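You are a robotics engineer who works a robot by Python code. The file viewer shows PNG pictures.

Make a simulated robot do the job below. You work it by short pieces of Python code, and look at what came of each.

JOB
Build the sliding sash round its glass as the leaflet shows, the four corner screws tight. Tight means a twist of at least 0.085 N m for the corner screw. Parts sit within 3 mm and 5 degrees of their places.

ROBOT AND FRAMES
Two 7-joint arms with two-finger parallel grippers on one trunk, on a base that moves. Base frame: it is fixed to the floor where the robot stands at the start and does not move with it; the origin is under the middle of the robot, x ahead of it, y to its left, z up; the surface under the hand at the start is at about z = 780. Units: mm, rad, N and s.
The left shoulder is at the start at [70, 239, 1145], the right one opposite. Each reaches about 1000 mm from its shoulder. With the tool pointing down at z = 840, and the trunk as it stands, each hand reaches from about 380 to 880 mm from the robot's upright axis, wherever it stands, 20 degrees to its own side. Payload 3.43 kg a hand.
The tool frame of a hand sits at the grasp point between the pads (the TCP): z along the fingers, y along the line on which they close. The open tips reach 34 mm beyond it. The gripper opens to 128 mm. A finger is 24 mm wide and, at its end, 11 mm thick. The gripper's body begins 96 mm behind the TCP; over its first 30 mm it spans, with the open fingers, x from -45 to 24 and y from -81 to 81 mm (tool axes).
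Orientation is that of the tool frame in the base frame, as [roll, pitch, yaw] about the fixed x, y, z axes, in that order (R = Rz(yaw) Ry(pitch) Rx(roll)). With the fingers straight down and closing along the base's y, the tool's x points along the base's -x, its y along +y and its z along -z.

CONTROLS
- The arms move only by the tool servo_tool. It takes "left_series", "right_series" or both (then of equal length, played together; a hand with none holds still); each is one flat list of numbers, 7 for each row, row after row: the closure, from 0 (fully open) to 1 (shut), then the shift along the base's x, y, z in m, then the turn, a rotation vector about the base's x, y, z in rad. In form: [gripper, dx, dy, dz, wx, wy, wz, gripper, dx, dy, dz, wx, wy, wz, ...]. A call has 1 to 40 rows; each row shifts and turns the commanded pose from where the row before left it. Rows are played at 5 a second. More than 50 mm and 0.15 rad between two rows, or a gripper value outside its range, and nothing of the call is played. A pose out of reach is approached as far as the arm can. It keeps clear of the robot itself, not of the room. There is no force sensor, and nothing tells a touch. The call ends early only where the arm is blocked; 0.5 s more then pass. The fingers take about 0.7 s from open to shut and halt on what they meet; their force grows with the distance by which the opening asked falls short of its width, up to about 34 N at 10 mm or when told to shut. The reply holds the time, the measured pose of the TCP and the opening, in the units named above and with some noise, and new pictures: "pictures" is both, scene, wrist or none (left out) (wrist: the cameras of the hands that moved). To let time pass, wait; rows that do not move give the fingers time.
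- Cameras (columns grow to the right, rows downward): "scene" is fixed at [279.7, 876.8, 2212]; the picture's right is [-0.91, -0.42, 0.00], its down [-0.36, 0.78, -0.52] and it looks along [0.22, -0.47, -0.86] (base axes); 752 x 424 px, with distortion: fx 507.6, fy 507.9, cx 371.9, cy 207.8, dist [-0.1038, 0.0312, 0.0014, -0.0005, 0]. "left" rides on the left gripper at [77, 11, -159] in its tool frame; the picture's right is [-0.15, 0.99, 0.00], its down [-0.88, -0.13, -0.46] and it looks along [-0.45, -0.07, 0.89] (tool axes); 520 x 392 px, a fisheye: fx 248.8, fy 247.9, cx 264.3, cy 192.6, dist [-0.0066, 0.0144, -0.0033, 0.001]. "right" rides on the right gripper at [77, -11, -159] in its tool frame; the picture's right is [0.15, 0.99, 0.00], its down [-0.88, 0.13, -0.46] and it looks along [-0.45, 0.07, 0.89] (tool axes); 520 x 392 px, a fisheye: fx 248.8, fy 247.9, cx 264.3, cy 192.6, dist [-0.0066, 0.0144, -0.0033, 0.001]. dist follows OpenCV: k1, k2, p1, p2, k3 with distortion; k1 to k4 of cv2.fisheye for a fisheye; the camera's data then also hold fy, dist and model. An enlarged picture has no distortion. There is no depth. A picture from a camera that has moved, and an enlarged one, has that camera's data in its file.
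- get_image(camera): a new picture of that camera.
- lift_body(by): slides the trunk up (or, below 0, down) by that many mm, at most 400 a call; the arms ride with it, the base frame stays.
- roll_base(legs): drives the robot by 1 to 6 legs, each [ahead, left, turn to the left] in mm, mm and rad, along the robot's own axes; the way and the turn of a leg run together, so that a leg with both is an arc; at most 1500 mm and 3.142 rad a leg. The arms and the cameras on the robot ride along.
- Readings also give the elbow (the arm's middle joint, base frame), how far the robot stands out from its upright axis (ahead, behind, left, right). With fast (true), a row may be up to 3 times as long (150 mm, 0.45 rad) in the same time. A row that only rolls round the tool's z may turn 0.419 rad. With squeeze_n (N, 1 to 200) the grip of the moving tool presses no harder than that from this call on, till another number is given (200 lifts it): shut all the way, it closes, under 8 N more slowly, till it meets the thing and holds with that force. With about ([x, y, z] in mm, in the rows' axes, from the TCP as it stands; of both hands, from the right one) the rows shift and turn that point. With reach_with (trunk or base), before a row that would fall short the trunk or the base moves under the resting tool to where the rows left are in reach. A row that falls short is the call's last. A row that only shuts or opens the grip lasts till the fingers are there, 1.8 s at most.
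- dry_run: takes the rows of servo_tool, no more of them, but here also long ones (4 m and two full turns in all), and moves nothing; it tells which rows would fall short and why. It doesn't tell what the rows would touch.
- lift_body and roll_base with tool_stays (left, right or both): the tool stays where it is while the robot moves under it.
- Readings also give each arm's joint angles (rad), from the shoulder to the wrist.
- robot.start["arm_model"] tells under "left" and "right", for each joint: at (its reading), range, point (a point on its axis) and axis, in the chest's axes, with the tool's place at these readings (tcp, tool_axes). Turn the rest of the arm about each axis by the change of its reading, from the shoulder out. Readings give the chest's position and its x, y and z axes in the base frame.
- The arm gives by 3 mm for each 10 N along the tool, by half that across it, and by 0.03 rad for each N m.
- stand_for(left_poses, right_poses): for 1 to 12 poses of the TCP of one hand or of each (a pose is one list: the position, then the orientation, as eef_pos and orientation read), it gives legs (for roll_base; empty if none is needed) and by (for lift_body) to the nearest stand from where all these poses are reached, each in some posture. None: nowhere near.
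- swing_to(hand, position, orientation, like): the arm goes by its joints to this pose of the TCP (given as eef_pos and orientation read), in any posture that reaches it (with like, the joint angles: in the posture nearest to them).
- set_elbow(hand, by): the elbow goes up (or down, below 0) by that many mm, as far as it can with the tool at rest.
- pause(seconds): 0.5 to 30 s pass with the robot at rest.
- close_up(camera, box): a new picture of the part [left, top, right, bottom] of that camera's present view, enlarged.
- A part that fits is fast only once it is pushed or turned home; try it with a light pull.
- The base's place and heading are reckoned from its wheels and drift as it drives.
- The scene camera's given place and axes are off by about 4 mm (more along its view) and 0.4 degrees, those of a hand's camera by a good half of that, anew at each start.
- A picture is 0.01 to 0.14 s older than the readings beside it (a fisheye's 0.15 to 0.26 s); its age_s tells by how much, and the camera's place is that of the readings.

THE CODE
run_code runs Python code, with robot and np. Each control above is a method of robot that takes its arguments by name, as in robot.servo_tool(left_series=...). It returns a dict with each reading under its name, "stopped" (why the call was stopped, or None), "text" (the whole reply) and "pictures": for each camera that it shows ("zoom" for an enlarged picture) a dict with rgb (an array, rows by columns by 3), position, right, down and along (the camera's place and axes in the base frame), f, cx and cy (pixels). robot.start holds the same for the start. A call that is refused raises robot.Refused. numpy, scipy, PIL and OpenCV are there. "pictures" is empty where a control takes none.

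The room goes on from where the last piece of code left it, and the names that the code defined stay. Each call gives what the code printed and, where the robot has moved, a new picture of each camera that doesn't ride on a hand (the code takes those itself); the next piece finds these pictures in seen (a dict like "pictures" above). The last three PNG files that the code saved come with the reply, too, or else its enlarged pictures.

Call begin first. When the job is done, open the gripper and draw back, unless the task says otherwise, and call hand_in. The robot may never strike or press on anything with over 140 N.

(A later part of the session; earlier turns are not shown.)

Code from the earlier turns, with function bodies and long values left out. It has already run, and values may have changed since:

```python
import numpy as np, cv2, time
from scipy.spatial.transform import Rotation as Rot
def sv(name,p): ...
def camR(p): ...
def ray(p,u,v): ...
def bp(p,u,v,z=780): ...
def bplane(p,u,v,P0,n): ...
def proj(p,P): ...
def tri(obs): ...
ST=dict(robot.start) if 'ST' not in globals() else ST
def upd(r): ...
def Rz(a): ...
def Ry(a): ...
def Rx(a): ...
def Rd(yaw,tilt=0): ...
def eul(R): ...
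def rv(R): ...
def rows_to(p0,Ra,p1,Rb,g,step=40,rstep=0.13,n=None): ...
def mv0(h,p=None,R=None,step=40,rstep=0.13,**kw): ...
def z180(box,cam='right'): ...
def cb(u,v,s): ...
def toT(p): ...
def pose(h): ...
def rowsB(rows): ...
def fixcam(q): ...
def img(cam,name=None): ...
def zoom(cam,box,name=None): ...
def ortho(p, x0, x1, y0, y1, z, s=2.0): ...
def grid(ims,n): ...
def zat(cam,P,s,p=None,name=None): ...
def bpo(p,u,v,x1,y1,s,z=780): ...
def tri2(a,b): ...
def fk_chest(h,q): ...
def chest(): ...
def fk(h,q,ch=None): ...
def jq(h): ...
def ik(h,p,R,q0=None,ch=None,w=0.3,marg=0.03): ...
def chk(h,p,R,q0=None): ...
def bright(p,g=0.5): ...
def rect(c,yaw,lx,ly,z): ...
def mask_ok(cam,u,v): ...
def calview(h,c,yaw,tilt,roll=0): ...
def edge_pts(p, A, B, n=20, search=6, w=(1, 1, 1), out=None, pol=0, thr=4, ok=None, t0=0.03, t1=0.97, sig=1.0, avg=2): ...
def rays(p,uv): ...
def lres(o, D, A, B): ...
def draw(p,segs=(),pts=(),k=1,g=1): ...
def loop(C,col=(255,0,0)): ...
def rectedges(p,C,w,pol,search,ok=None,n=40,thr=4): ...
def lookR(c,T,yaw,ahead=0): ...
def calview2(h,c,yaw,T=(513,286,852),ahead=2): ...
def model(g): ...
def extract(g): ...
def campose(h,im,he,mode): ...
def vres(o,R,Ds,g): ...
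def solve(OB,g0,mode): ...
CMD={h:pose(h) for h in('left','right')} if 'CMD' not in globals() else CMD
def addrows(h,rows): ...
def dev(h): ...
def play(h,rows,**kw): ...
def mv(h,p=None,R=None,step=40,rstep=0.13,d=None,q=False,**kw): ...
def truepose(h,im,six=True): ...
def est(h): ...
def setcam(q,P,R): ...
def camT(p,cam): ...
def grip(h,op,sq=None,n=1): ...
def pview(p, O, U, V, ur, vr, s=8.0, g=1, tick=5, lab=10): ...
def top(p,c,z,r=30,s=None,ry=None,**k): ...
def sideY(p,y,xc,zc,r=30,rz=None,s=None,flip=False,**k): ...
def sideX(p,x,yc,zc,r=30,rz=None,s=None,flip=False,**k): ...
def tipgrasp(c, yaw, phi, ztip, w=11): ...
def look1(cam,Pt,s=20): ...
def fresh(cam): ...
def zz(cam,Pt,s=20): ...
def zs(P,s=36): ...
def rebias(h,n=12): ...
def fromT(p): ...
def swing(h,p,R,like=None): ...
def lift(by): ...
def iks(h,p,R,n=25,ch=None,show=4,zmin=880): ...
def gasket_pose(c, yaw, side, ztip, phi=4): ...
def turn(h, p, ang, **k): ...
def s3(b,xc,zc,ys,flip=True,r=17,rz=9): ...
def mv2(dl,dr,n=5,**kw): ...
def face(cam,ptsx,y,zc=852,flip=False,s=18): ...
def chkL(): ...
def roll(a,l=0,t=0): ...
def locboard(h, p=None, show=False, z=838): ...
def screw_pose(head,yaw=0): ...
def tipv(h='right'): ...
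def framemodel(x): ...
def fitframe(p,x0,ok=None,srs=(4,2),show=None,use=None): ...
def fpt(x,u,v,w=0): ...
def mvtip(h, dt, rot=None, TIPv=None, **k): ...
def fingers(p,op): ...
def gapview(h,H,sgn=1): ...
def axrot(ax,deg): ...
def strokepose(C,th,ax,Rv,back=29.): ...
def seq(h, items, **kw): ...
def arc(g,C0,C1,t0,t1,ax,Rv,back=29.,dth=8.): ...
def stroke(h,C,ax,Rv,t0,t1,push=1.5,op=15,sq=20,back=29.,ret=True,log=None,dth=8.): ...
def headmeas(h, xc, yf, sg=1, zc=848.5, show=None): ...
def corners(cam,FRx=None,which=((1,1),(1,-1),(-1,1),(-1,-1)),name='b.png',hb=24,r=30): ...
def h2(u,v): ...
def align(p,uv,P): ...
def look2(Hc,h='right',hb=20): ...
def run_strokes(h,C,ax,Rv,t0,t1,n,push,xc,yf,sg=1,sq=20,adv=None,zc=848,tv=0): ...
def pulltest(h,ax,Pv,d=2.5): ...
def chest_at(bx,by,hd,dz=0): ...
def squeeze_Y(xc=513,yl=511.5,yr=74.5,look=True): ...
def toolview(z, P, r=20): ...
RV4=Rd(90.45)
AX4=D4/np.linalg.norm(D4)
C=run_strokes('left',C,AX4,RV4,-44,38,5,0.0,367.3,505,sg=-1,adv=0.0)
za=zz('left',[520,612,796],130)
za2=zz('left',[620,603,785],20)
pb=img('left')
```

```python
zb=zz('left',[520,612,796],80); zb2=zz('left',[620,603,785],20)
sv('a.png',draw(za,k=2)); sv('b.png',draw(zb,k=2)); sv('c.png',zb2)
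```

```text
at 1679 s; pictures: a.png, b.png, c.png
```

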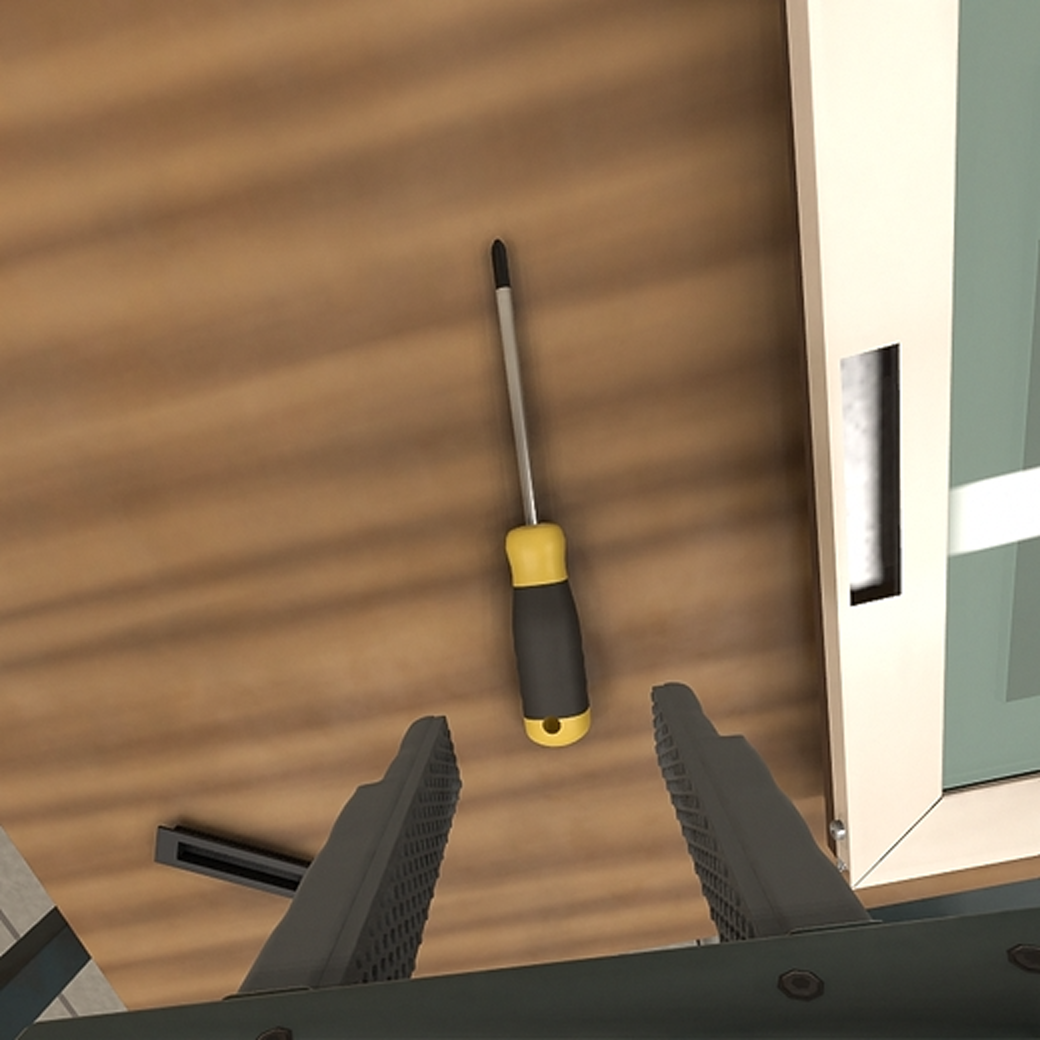

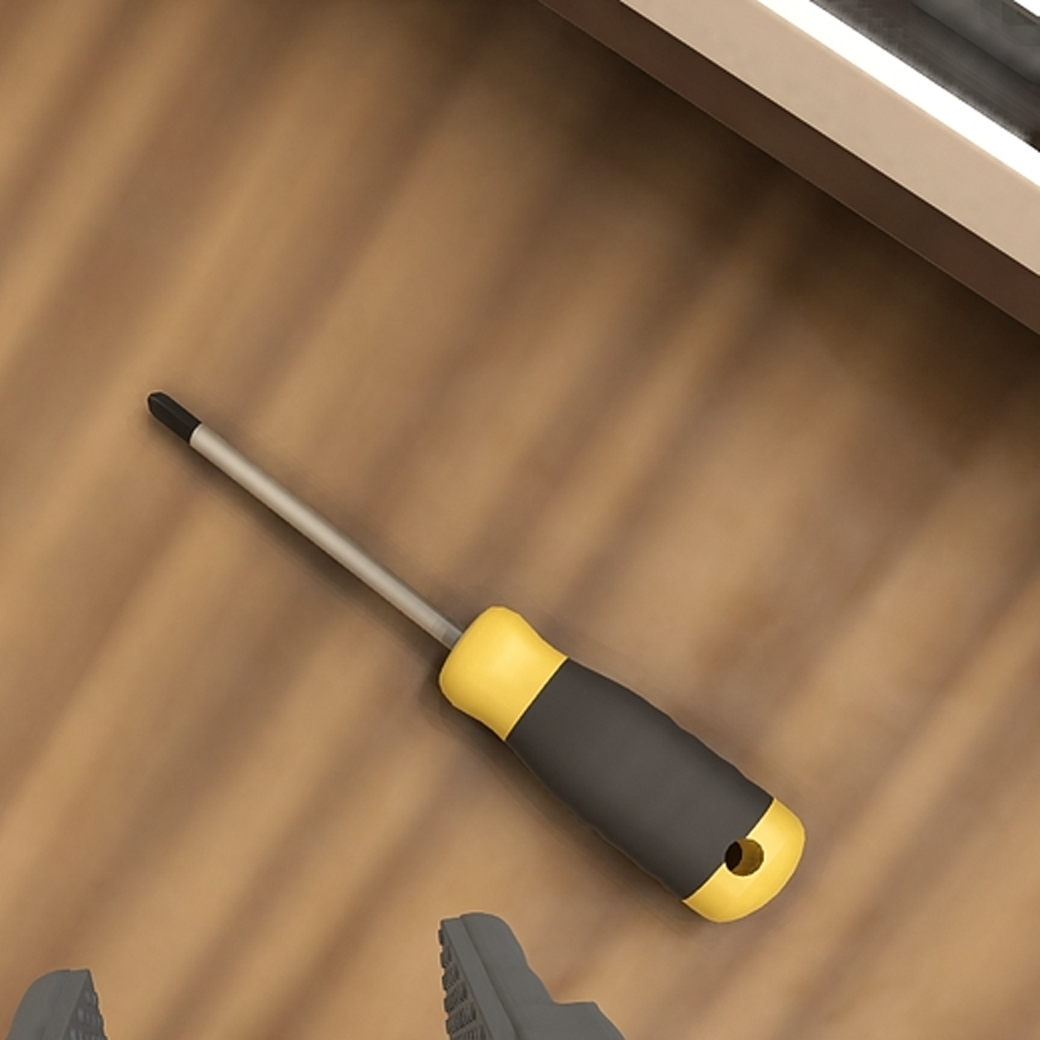

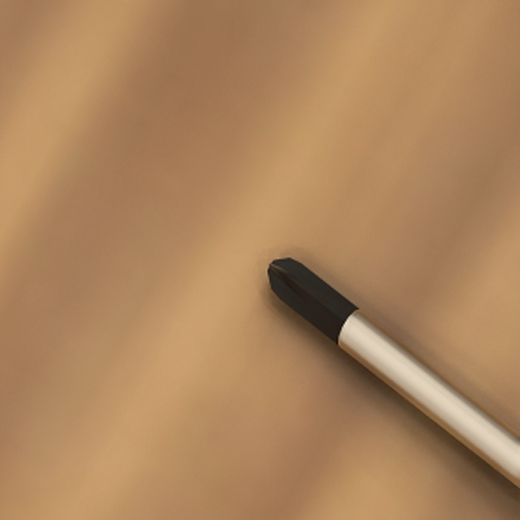

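```python
tp,e=tri([(za2,275.5,278),(zb2,270,265)]); print('tip',tp,e)
c1,e=tri([(za,*h2(531,524)),(zb,*h2(455,637))]); print('collar',c1,e)
c2,e=tri([(za,*h2(540.5,583)),(zb,*h2(537,699))]); print('neck',c2,e)
c3,e=tri([(za,*h2(556,713)),(zb,*h2(728,849))]); print('rear ring',c3,e)
c4,e=tri([(za,*h2(552,725)),(zb,*h2(744,857))]); print('hole',c4,e)
SD_T=tp; SD_A=(tp-c3)/np.linalg.norm(tp-c3); print(SD_A,np.degrees(np.arctan2(SD_A[1],SD_A[0])),np.degrees(np.arcsin(SD_A[2])))
```

```text
tip [619.481 602.277 786.915] [0.01, 0.01]
collar [519.399 613.349 797.059] [0.6, 0.6]
neck [493.776 614.918 796.021] [0.3, 0.3]
rear ring [432.802 621.337 800.362] [0.25, 0.25]
hole [431.075 623.751 811.19 ] [0.13, 0.13]
[ 0.992 -0.101 -0.071] -5.829776747078567 -4.098760992845897
at 1679 s; pictures: none, as the robot has not moved
```

```python
G0=np.array([458,618.7,797.0]); RS=Rd(174.2,-36.5)
def sdpose(G,R,zg=24.5): return np.array(G)-zg*R[:,2],R
p,R=sdpose(G0,RS); print(p)
q=chk('left',p,R)
grip('left',50)
mv('left',[440,640,930],Rd(170,-25)); mv('left',p+[0,0,45],R); mv('left',p+[0,0,18],R); robot.pause(seconds=0.6)
z=zz('left',G0+[20,0,0],75)
def axview(z,G,a,r=40,L=(-50,70)):
    a=np.array(a)/np.linalg.norm(a); y=np.cross([0,0,1.],a); y/=np.linalg.norm(y)
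    return pview(z,G,y,a,(r,-r),L,6,tick=1,lab=10)
sv('a.png',axview(z,G0,SD_A)); sv('b.png',z); print(est('left')[0]-p,z['position'])
```

```text
[443.501 620.173 816.694]
[ 1.316  1.136 -1.641  1.986 -2.339  0.93   1.009] err 0.0 elbow [  69.  864. 1090.] wrist [ 304.  634. 1006.]
left opening 49.6
left cmd [440. 640. 930.] dev [ 0.4  0.3 -0.3] [-0.13  0.04  0.02] op 49.6
left cmd [443.5 620.2 861.7] dev [-0.6  0.7 -0.2] [-0.02  0.06  0.11] op 49.6
left cmd [443.5 620.2 834.7] dev [ 1.3 -0.2 -1.6] [-0.05  0.24  0.13] op 49.6
[ 0.809 -0.119 17.011] [ 410.19  615.   1009.1 ]
at 1684 s; pictures: scene, a.png, b.png
```

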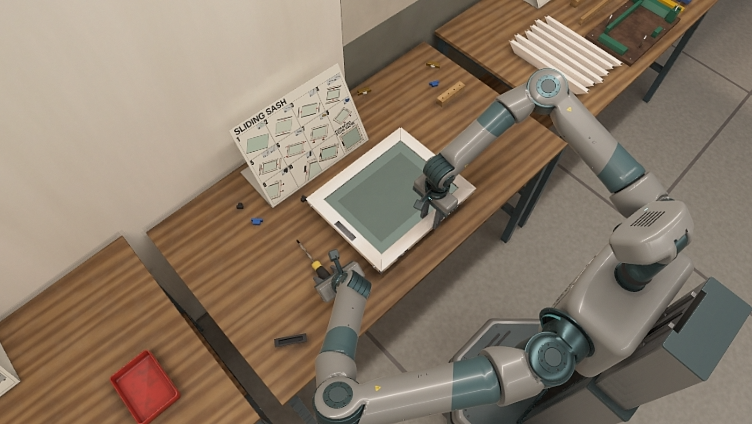

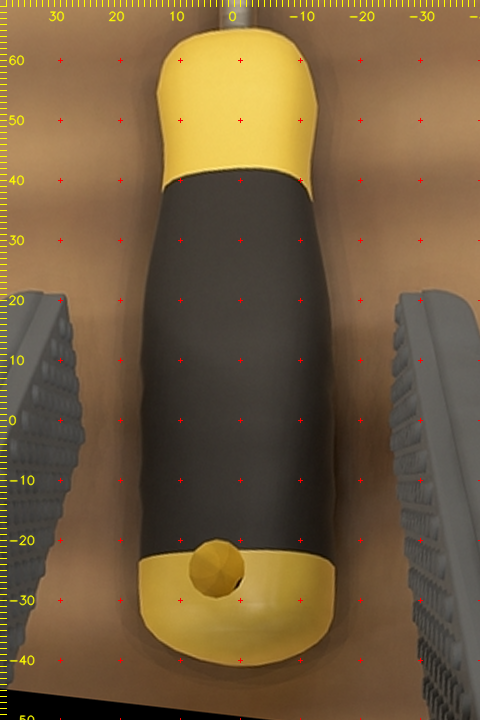

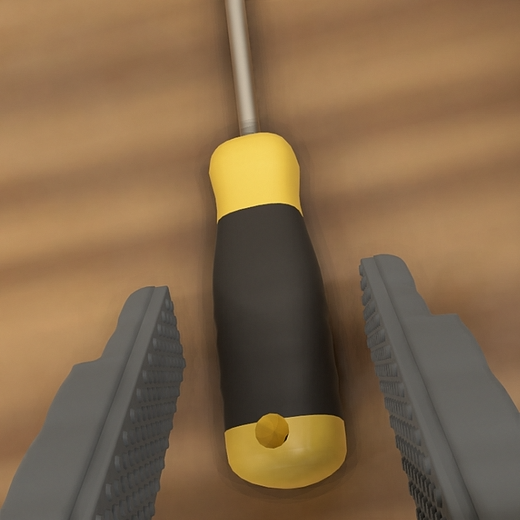

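```python
G0=G0-3*SD_A; p,R=sdpose(G0,RS); SDPICK=(p+[0,0.2,0.3],R)
mv('left',*SDPICK,step=8); robot.pause(seconds=0.5); grip('left',0,sq=20); robot.pause(seconds=0.5)
P,Rt=est('left'); TIP=Rt.T@(SD_T-P); AX=Rt.T@SD_A; print(TIP,AX,dev('left'))
mv('left',d=[0,0,30],step=10); mv('left',d=[0,0,70]); robot.pause(seconds=0.5)
t,a=tipv('left'); z=zz('left',t-a*80,100); sv('a.png',draw(z,[(t,t-a*200)],k=2))
```

```text
left cmd [440.5 620.7 817.2] dev [-0.9  0.8 -0.8] [0.   0.29 0.05] op 49.6
left opening 33.0
[127.964   0.866 131.096] [0.76  0.002 0.65 ] (array([-1.397,  0.606, -1.209]), array([0.039, 0.114, 0.147]))
left cmd [440.5 620.7 847.2] dev [ 0.1  0.6 -0.9] [0.15 0.28 0.16] op 32.9
left cmd [440.5 620.7 917.2] dev [-0.5  1.9 -0.7] [0.15 0.28 0.16] op 32.9
at 1690 s; pictures: scene, a.png
```

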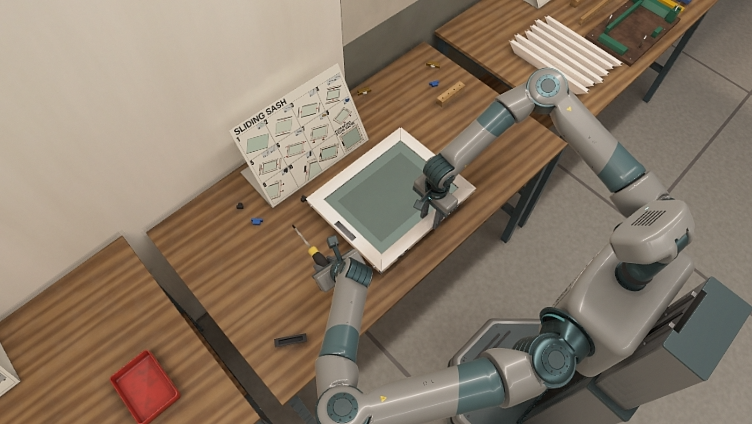

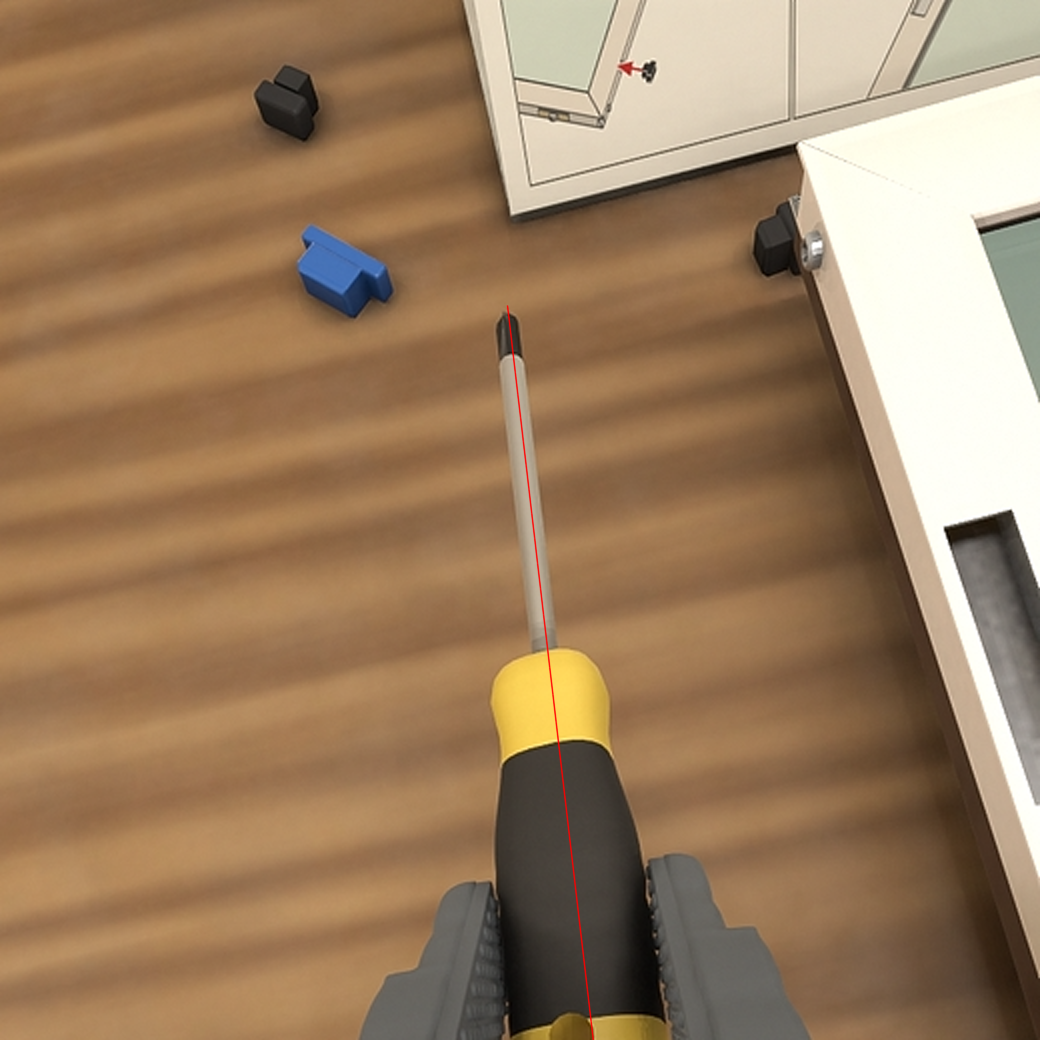

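```python
def align_R(Rapprox,axtool,axworld):
    a=Rapprox@axtool; w=np.cross(a,axworld); s=np.linalg.norm(w); ang=np.arctan2(s,a@axworld)
    return Rot.from_rotvec(w/(s+1e-12)*ang).as_matrix()@Rapprox
TIP=np.array([126.8,0.7,131.8])
RD4=align_R(Rd(90.45,-40.5),AX,AX4); E4=np.array([367.5,508.5,848.])
def drvpose(T,th,ax,R0_):
    R=axrot(ax,th)@R0_; return np.array(T)-R@TIP,R
q=jq('left')
for th in(0,25,45,0,-25,-45): print(th,end=' '); q=chk('left',*drvpose(E4,th,AX4,RD4),q)
mv('left',[420,680,940],Rd(130,-38)); p,R=drvpose(E4+[0,20,0],0,AX4,RD4); mv('left',p+[0,0,40],R); mv('left',p,R); mv('left',d=[0,-8,0]); robot.pause(seconds=0.6)
t,a=tipv('left'); z=zz('left',E4+[0,8,0],18)
S0=img('scene'); zsn=zs([365+12,520-15,850],12)
sv('a.png',draw(z,[(t,t-a*35)],k=2)); sv('b.png',draw(zsn,k=2)); print(t,a,jq('left'))
```

```text
0 [ 1.356  1.232 -1.565  1.45  -0.896  1.271 -1.534] err 0.0 elbow [  36.  882. 1115.] wrist [ 365.  844. 1045.]
25 [ 1.256  1.409 -1.545  1.701 -0.878  0.837 -1.833] err 0.0 elbow [ -37.  906. 1121.] wrist [ 281.  843. 1027.]
45 [ 1.109  1.498 -1.536  1.811 -0.593  0.5   -2.371] err 0.0 elbow [ -76.  913. 1124.] wrist [225. 843. 987.]
0 [ 1.456  1.23  -1.705  1.45  -0.848  1.239 -1.562] err 0.0 elbow [  39.  882. 1127.] wrist [ 365.  844. 1045.]
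-25 [ 1.466  1.002 -1.773  1.083 -0.746  1.638 -1.415] err 0.0 elbow [ 123.  834. 1118.] wrist [ 448.  845. 1027.]
-45 [ 1.446  0.759 -1.977  0.651 -0.568  1.977 -1.404] err 0.0 elbow [ 195.  763. 1098.] wrist [504. 845. 988.]
left cmd [420. 680. 940.] dev [1.5 0.5 0.2] [-0.01  0.21 -0.09] op 32.9
left cmd [366.3 710.5 905.8] dev [0.9 1.  0.2] [-0.28 -0.02  0.09] op 32.9
left cmd [366.3 710.5 865.8] dev [-0.2  0.2 -1.7] [ 0.12 -0.2   0.02] op 32.9
left cmd [366.3 702.5 865.8] dev [ 0.8  0.4 -0. ] [ 0.12 -0.2   0.02] op 32.9
[368.101 520.77  847.696] [ 0.008 -1.    -0.002] [ 1.597  1.236 -1.883  1.435 -0.784  1.225 -1.618]
at 1695 s; pictures: scene, a.png, b.png
```

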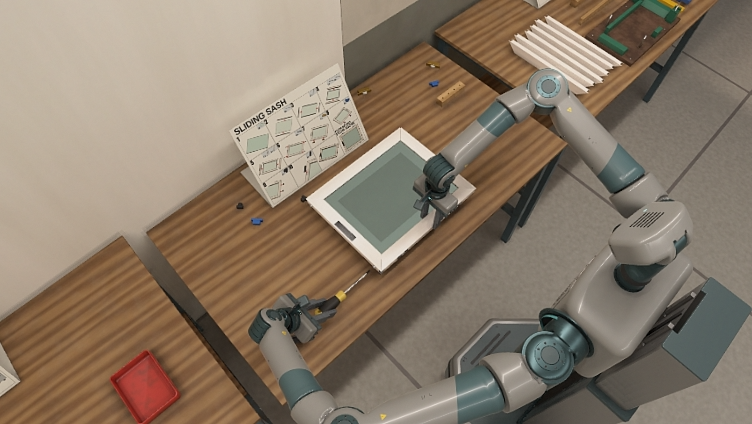

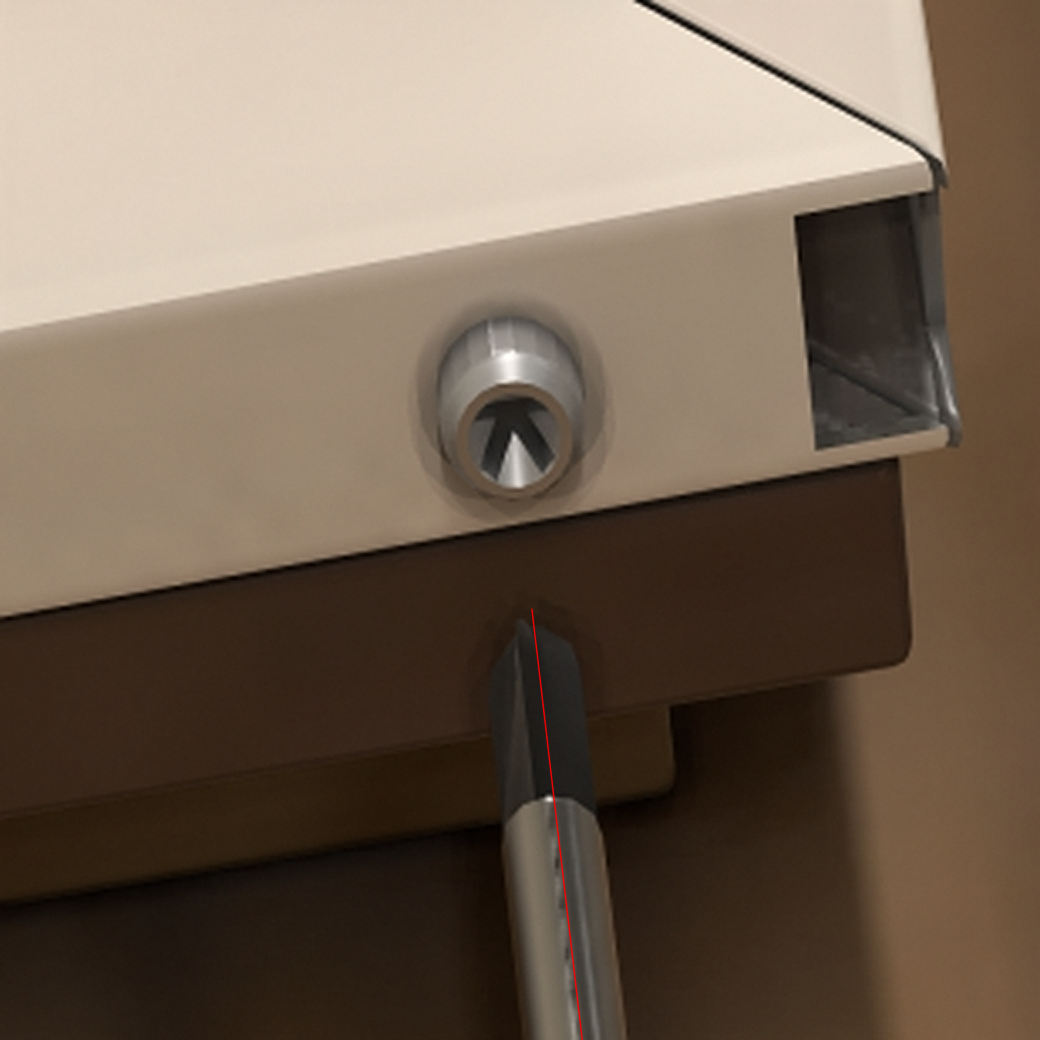

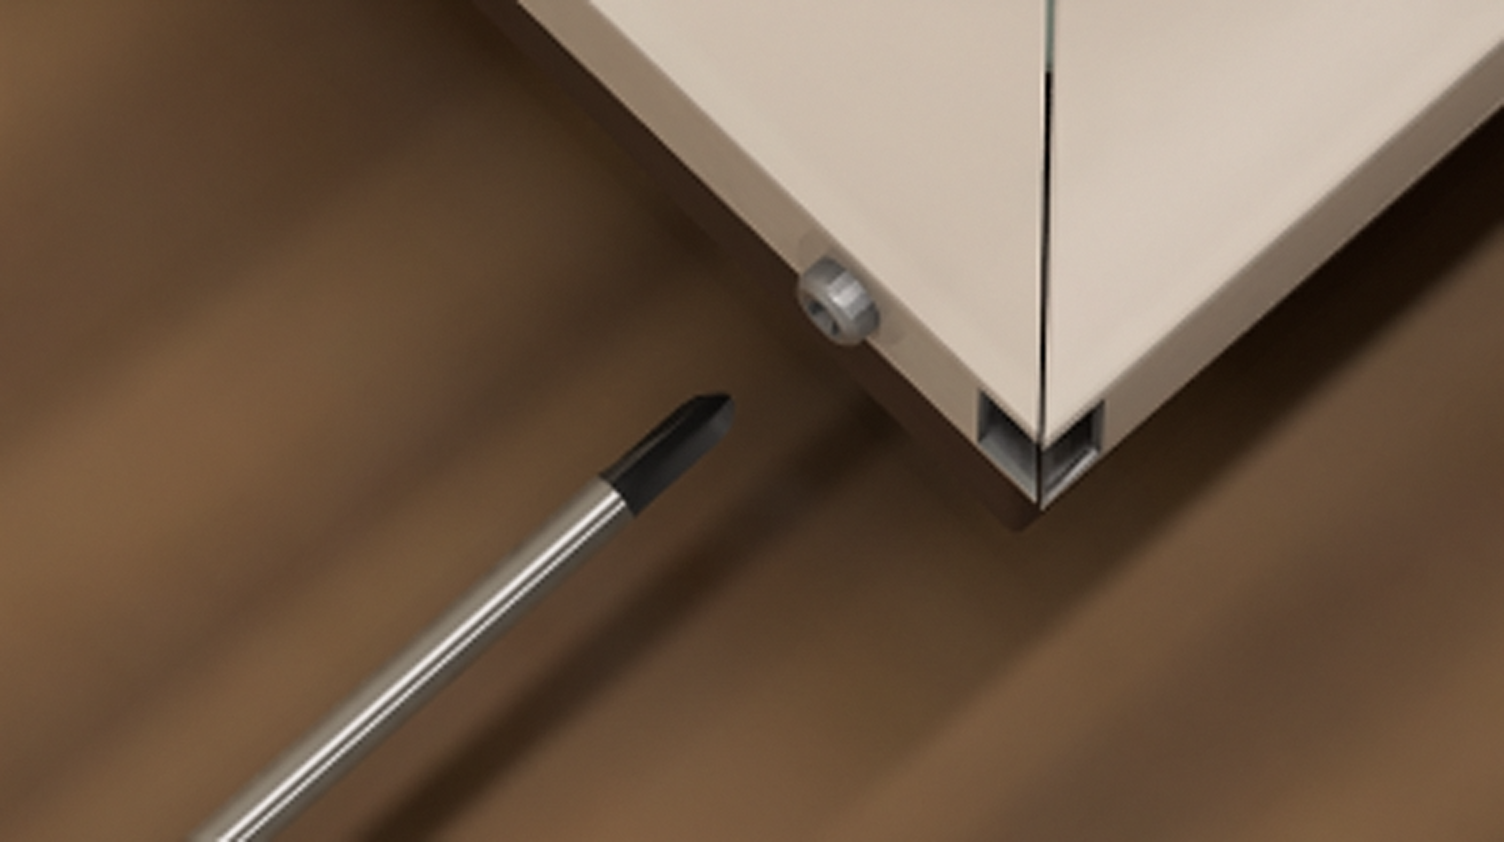

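```python
Eh=bp(z,*h2(514,441),848.0); print('head end',Eh)
zs2=align(zsn,h2(822,316),Eh)
T1,e1=tri([(z,*h2(530,632)),(zs2,*h2(729,401))]); T2,e2=tri([(z,*h2(552,836)),(zs2,*h2(618,497))])
print(T1,e1,T2,e2,'model',t,'head-tip',Eh-T1)
def facev(z,E,ax,r=6,s=40):
    # seen from outside along ax; up = +z
    u=np.cross(ax,[0,0,1.]); u/=np.linalg.norm(u)
    return pview(z,E,u,[0,0,1.],(-r,r),(-r,r),s,tick=1,lab=2)
sv('a.png',facev(z,Eh,AX4))
zb=zz('left',t-a*8,9); sv('b.png',(255*(zb['rgb']/255.)**0.55).astype(np.uint8))
```

```text
head end [368.058 508.137 848.   ]
[368.391 520.728 846.132] [0.04, 0.04] [368.455 535.91  845.857] [0.03, 0.03] model [368.101 520.77  847.696] head-tip [ -0.333 -12.591   1.868]
at 1695 s; pictures: a.png, b.png
```

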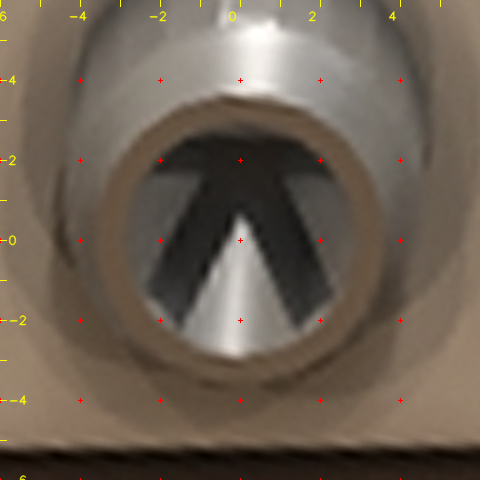

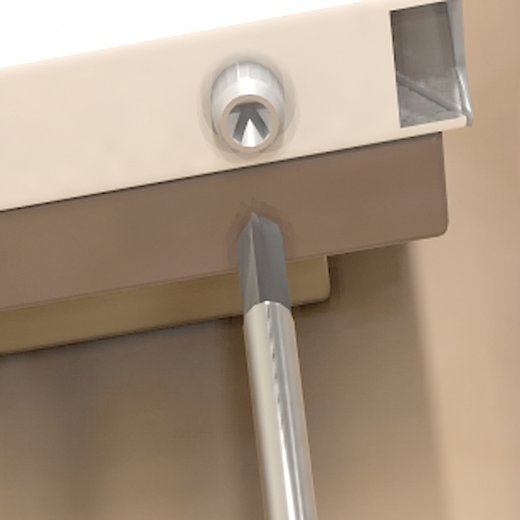

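```python
P,R=z['tool']; Gt=TIP-AX*165; TIP=R.T@(T1-P); AX=(TIP-Gt)/np.linalg.norm(TIP-Gt); print(TIP,AX)
RD4=align_R(RD4,AX,AX4); E4=Eh+ (CMD['left'][0]-P)   # in commanded terms
def darc(T0,T1_,t0,t1,ax,R0_,dth=7.,g=1.):
    n=max(1,int(np.ceil(abs(t1-t0)/dth)))
    return [(g,*drvpose(np.array(T0)+(np.array(T1_)-np.array(T0))*k/n,t0+(t1-t0)*k/n,ax,R0_)) for k in range(1,n+1)]
mv('left',*drvpose(E4-AX4*10,0,AX4,RD4))
seq('left',darc(E4-AX4*10,E4-AX4*4,0,-33,AX4,RD4)); robot.pause(seconds=0.6)
def look3(h,E,Ps=None,name='a.png',g=0.7):
    z=zz(h,E,14); t,a=tipv(h); ims=[draw(z,g=g,k=1)]
    zn=None
    if Ps is not None:
        zn=zs(Ps,10); ims.append(draw(zn,g=g,k=1))
    sv(name,cv2.resize(grid(ims,2),None,fx=1.3,fy=1.3,interpolation=cv2.INTER_CUBIC)); print('tip',t.round(1),'dev',dev(h)[0].round(1),dev(h)[1].round(2)); return z,zn
PS4=[365+12,515-15,850]
z,zsn=look3('left',E4,PS4)
```

```text
[125.82    0.415 133.021] [0.754 0.001 0.657]
left cmd [366.3 700.1 865.7] dev [ 0.3  1.3 -0.5] [-0.08 -0.03  0.14] op 32.9
tip [367.1 513.  847.8] dev [-0.1  1.8 -1.1] [-0.18  0.11 -0.16]
at 1698 s; pictures: scene, a.png
```

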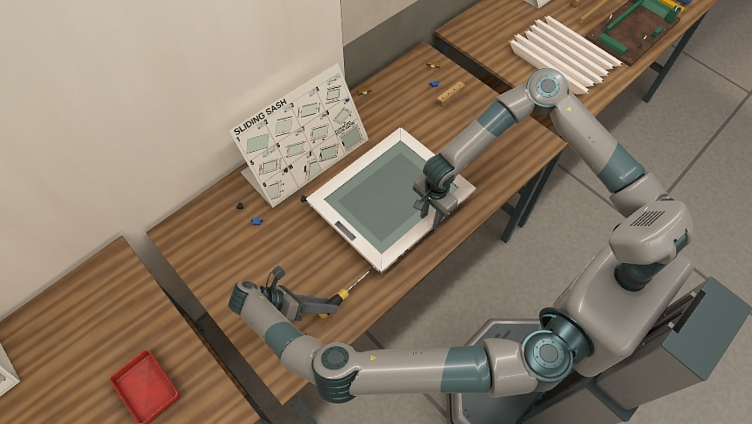

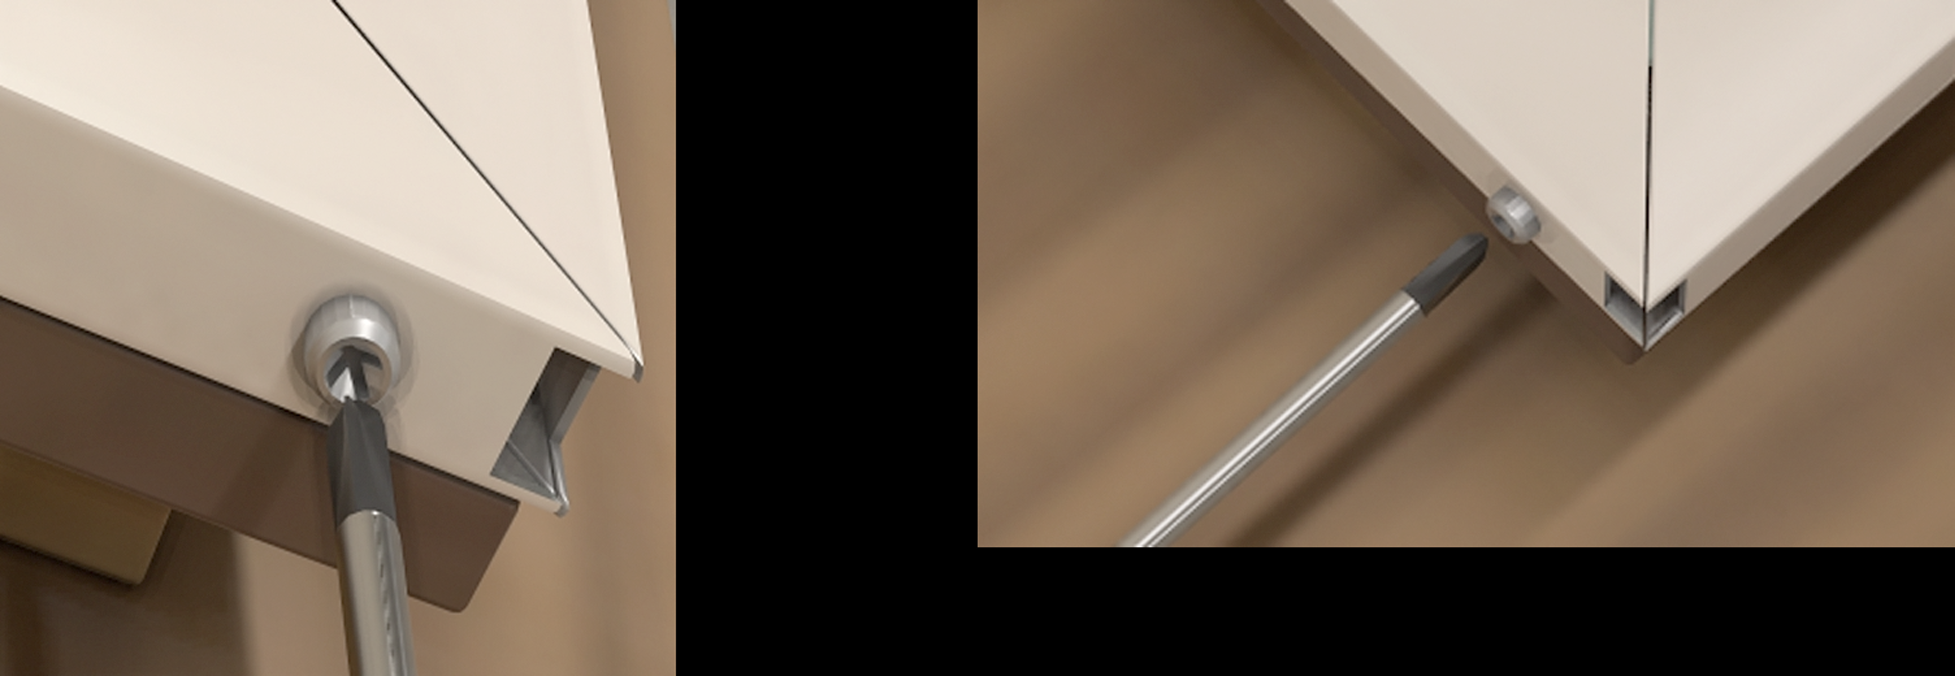

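```python
mv('left',d=AX4*5,step=2); mv('left',d=AX4*4,step=1.5); robot.pause(seconds=0.6)
z,zsn=look3('left',E4,PS4); print(dev('right'))
```

```text
left cmd [376.  689.2 862.7] dev [ 1.2  0.9 -0.5] [-0.25 -0.02 -0.27] op 32.9
left cmd [376.  685.2 862.7] dev [-0.2  3.4  0.8] [-0.25 -0.02 -0.27] op 32.9
tip [366.8 505.  849.1] dev [-0.2  3.4  0.8] [-0.25 -0.02 -0.27]
(array([ 0.183, -0.643,  1.   ]), array([-0.228, -0.093,  0.02 ]))
at 1700 s; pictures: scene, a.png
```

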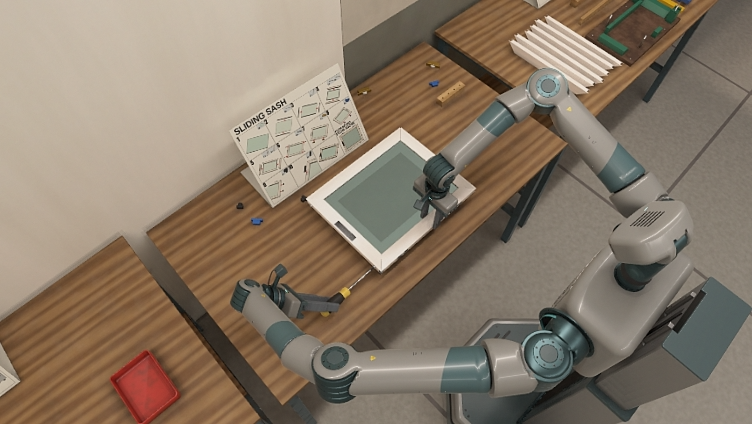

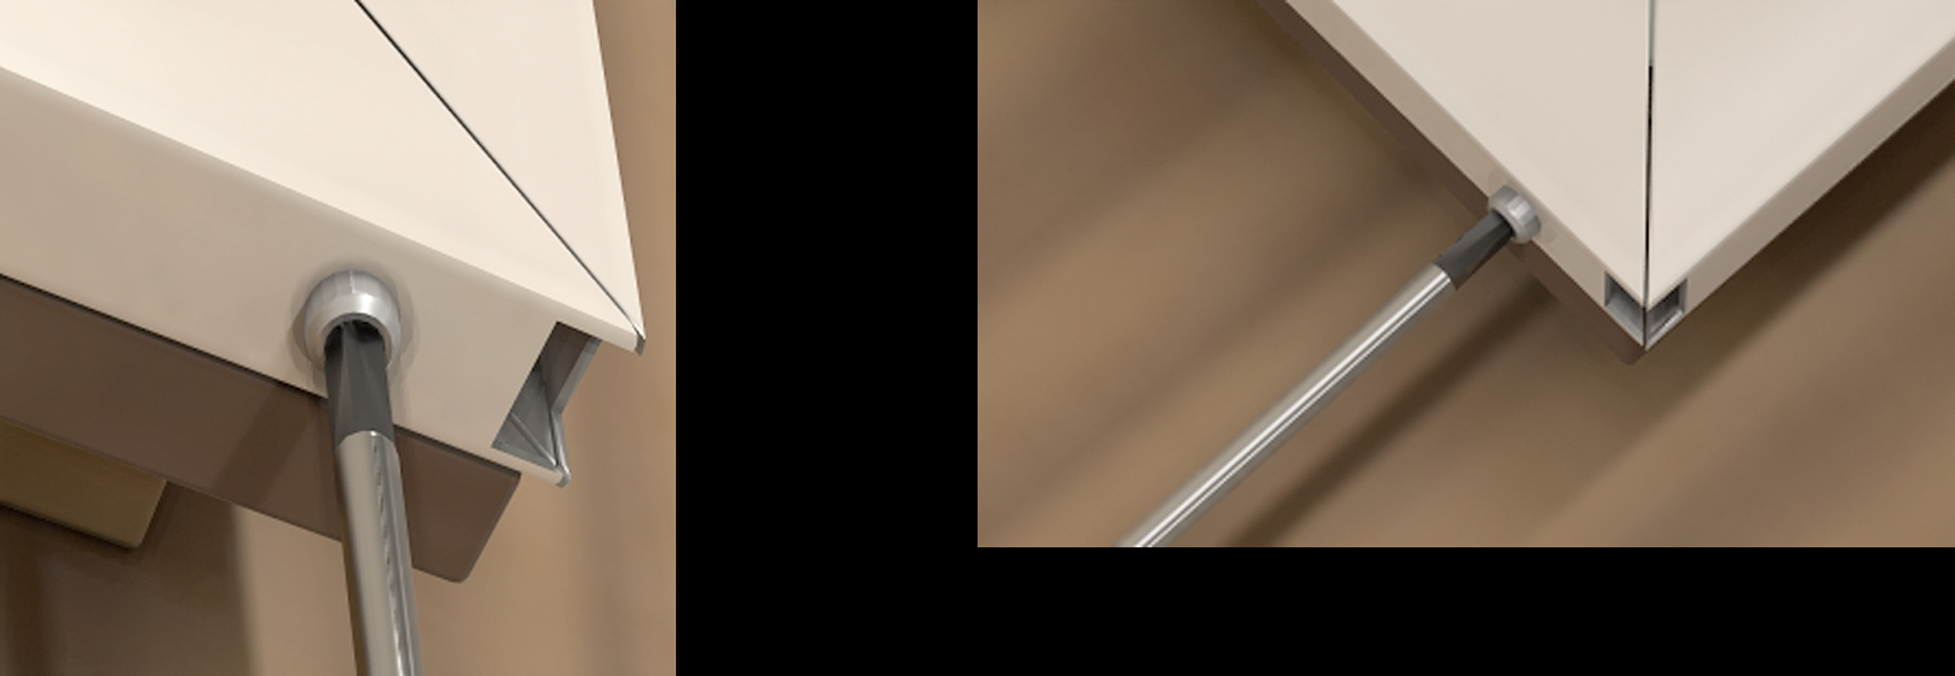

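```python
grip('left',0,sq=12)
EP=E4+AX4*6.5
mv('left',*drvpose(EP,-33,AX4,RD4))
def handlezoom(h):
    P,R=est(h); return zz(h,P+R@(TIP-AX*178),36)
def drive(h,EP,ax,R0_,t0,t1,n=4,Ev=None):
    ims=[]; hs=[]; ths=np.linspace(t0,t1,n+1)
    for i,th in enumerate(ths):
        if i: seq(h,darc(EP,EP,ths[i-1],th,ax,R0_,dth=5))
        robot.pause(seconds=0.5); upd(robot.pause(seconds=0.5))
        d=dev(h); print(round(th),d[0].round(1),'twist %.2f'%(d[1]@ax),d[1].round(2),ST[h+'_opening'])
        ims.append(cv2.resize(draw(zz(h,EP-ax*8,10),g=0.7),(340,340))); hs.append(cv2.resize(handlezoom(h)['rgb'],(340,340)))
    sv('b.png',grid(ims+hs,n+1))
drive('left',EP,AX4,RD4,-33,45)
```

```text
left opening 33.0
left cmd [376.  683.7 862.7] dev [-0.5  4.6  1.2] [-0.12 -0.01 -0.12] op 33.0
-33 [-0.2  4.6  1.3] twist -0.01 [-0.07  0.01 -0.18] 33.0
-14 [ 0.9  3.3 -0.7] twist -0.17 [0.52 0.17 0.15] 33.0
6 [ 0.8  4.4 -0.5] twist -0.09 [0.46 0.09 0.34] 33.0
26 [1.8 2.9 0.2] twist 0.24 [ 0.45 -0.24  0.39] 32.8
45 [ 0.7  2.6 -0. ] twist -0.05 [0.06 0.05 0.56] 32.8
at 1712 s; pictures: scene, b.png
```

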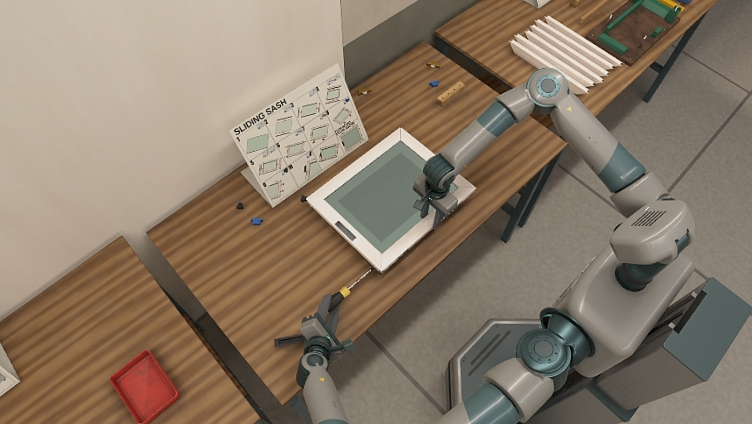

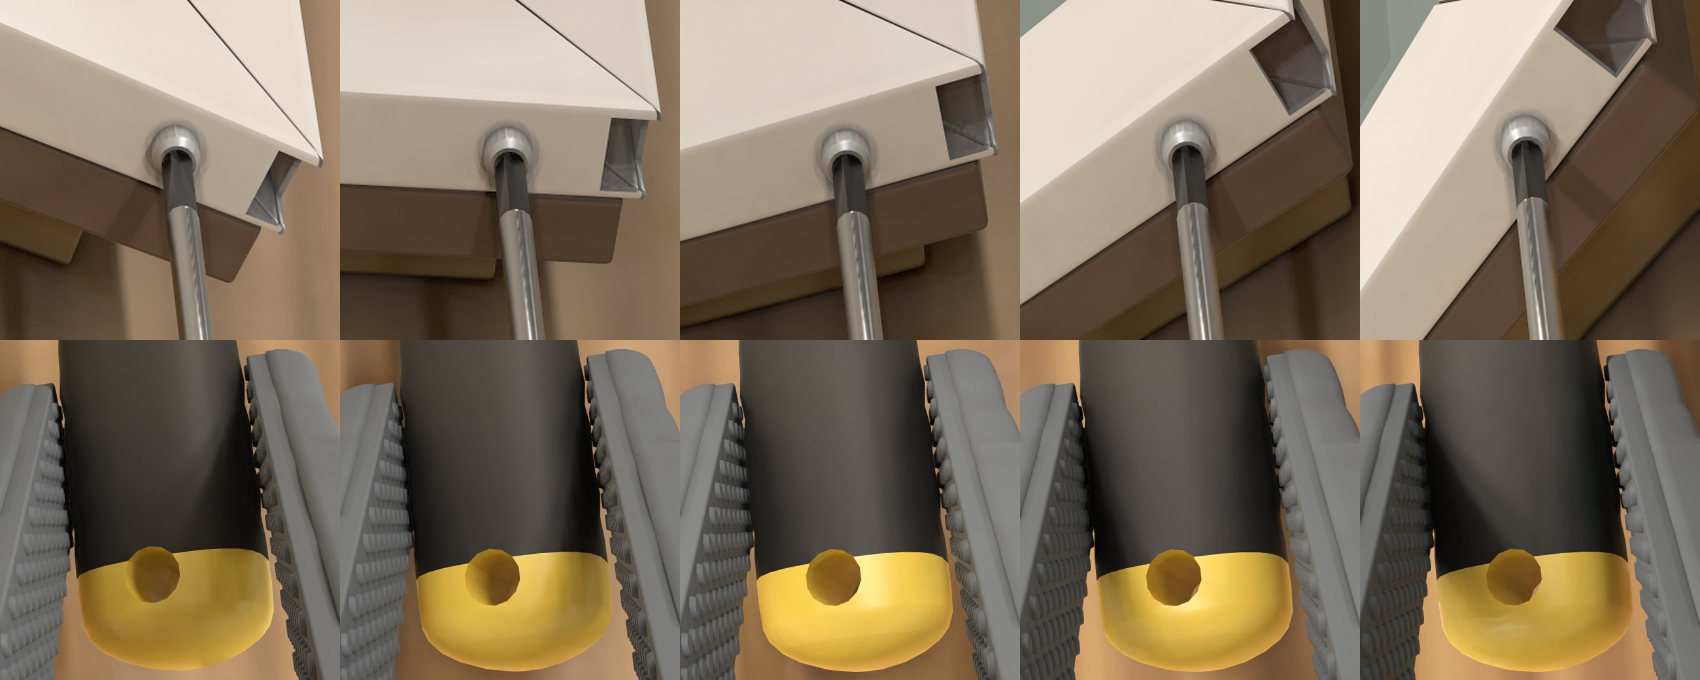

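```python
def slotangle(z,E,ax,show='c.png'):
    # angle of the cross, clockwise from upright as seen from outside, mod 90
    u=np.cross(ax,[0,0,1.]); u/=np.linalg.norm(u)
    A=facev(z,E,ax,r=7,s=36)
    if show: sv(show,A)
    return A
def backout(h,EP,E,ax,R0_,t1,dist=9):
    mv(h,*drvpose(E-ax*dist,t1,ax,R0_),step=4,q=True)
    seq(h,darc(E-ax*dist,E-ax*dist,t1,0,ax,R0_)); robot.pause(seconds=0.6)
    z=zz(h,E,10); return z
z=backout('left',EP,E4,AX4,RD4,45)
sv('a.png',grid([draw(z,g=.7),facev(z,E4,AX4,r=7,s=37)],2))
```

```text
at 1716 s; pictures: scene, a.png
```

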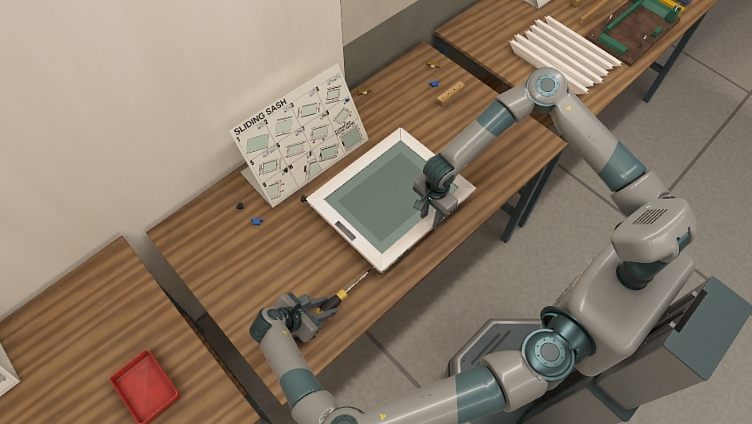

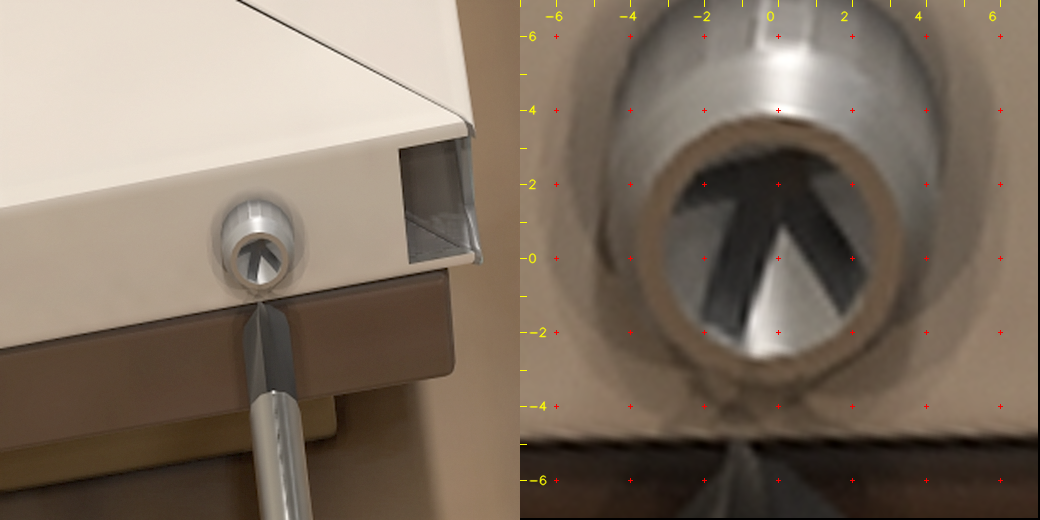

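```python
def dstroke(h,E,ax,R0_,t0,t1,press=6.5,n=3,gap=9):
    EP=E+ax*press
    seq(h,darc(E-ax*gap,E-ax*4,0,t0,ax,R0_)+[(1.,None,None)]*2)
    mv(h,*drvpose(E+ax*1,t0,ax,R0_),step=2,q=True); mv(h,*drvpose(EP,t0,ax,R0_),step=1.5,q=True)
    drive(h,EP,ax,R0_,t0,t1,n=n)
    z=backout(h,EP,E,ax,R0_,t1,gap)
    sv('a.png',grid([draw(z,g=.7),facev(z,E,ax,r=7,s=37)],2)); return z
z=dstroke('left',E4,AX4,RD4,-43,46,n=4)
```

```text
-43 [-1.4  4.8 -0.5] twist -0.04 [ 0.35  0.04 -0.18] 32.8
-21 [ 0.3  3.1 -0.8] twist 0.10 [ 0.58 -0.1  -0.03] 32.7
2 [-0.4  2.8 -0.1] twist -0.08 [0.47 0.09 0.31] 32.7
24 [0.  4.1 0.8] twist 0.17 [ 0.32 -0.17  0.3 ] 32.7
46 [-0.   2.7 -0.1] twist 0.06 [-0.09 -0.06  0.4 ] 32.7
at 1736 s; pictures: scene, b.png, a.png
```

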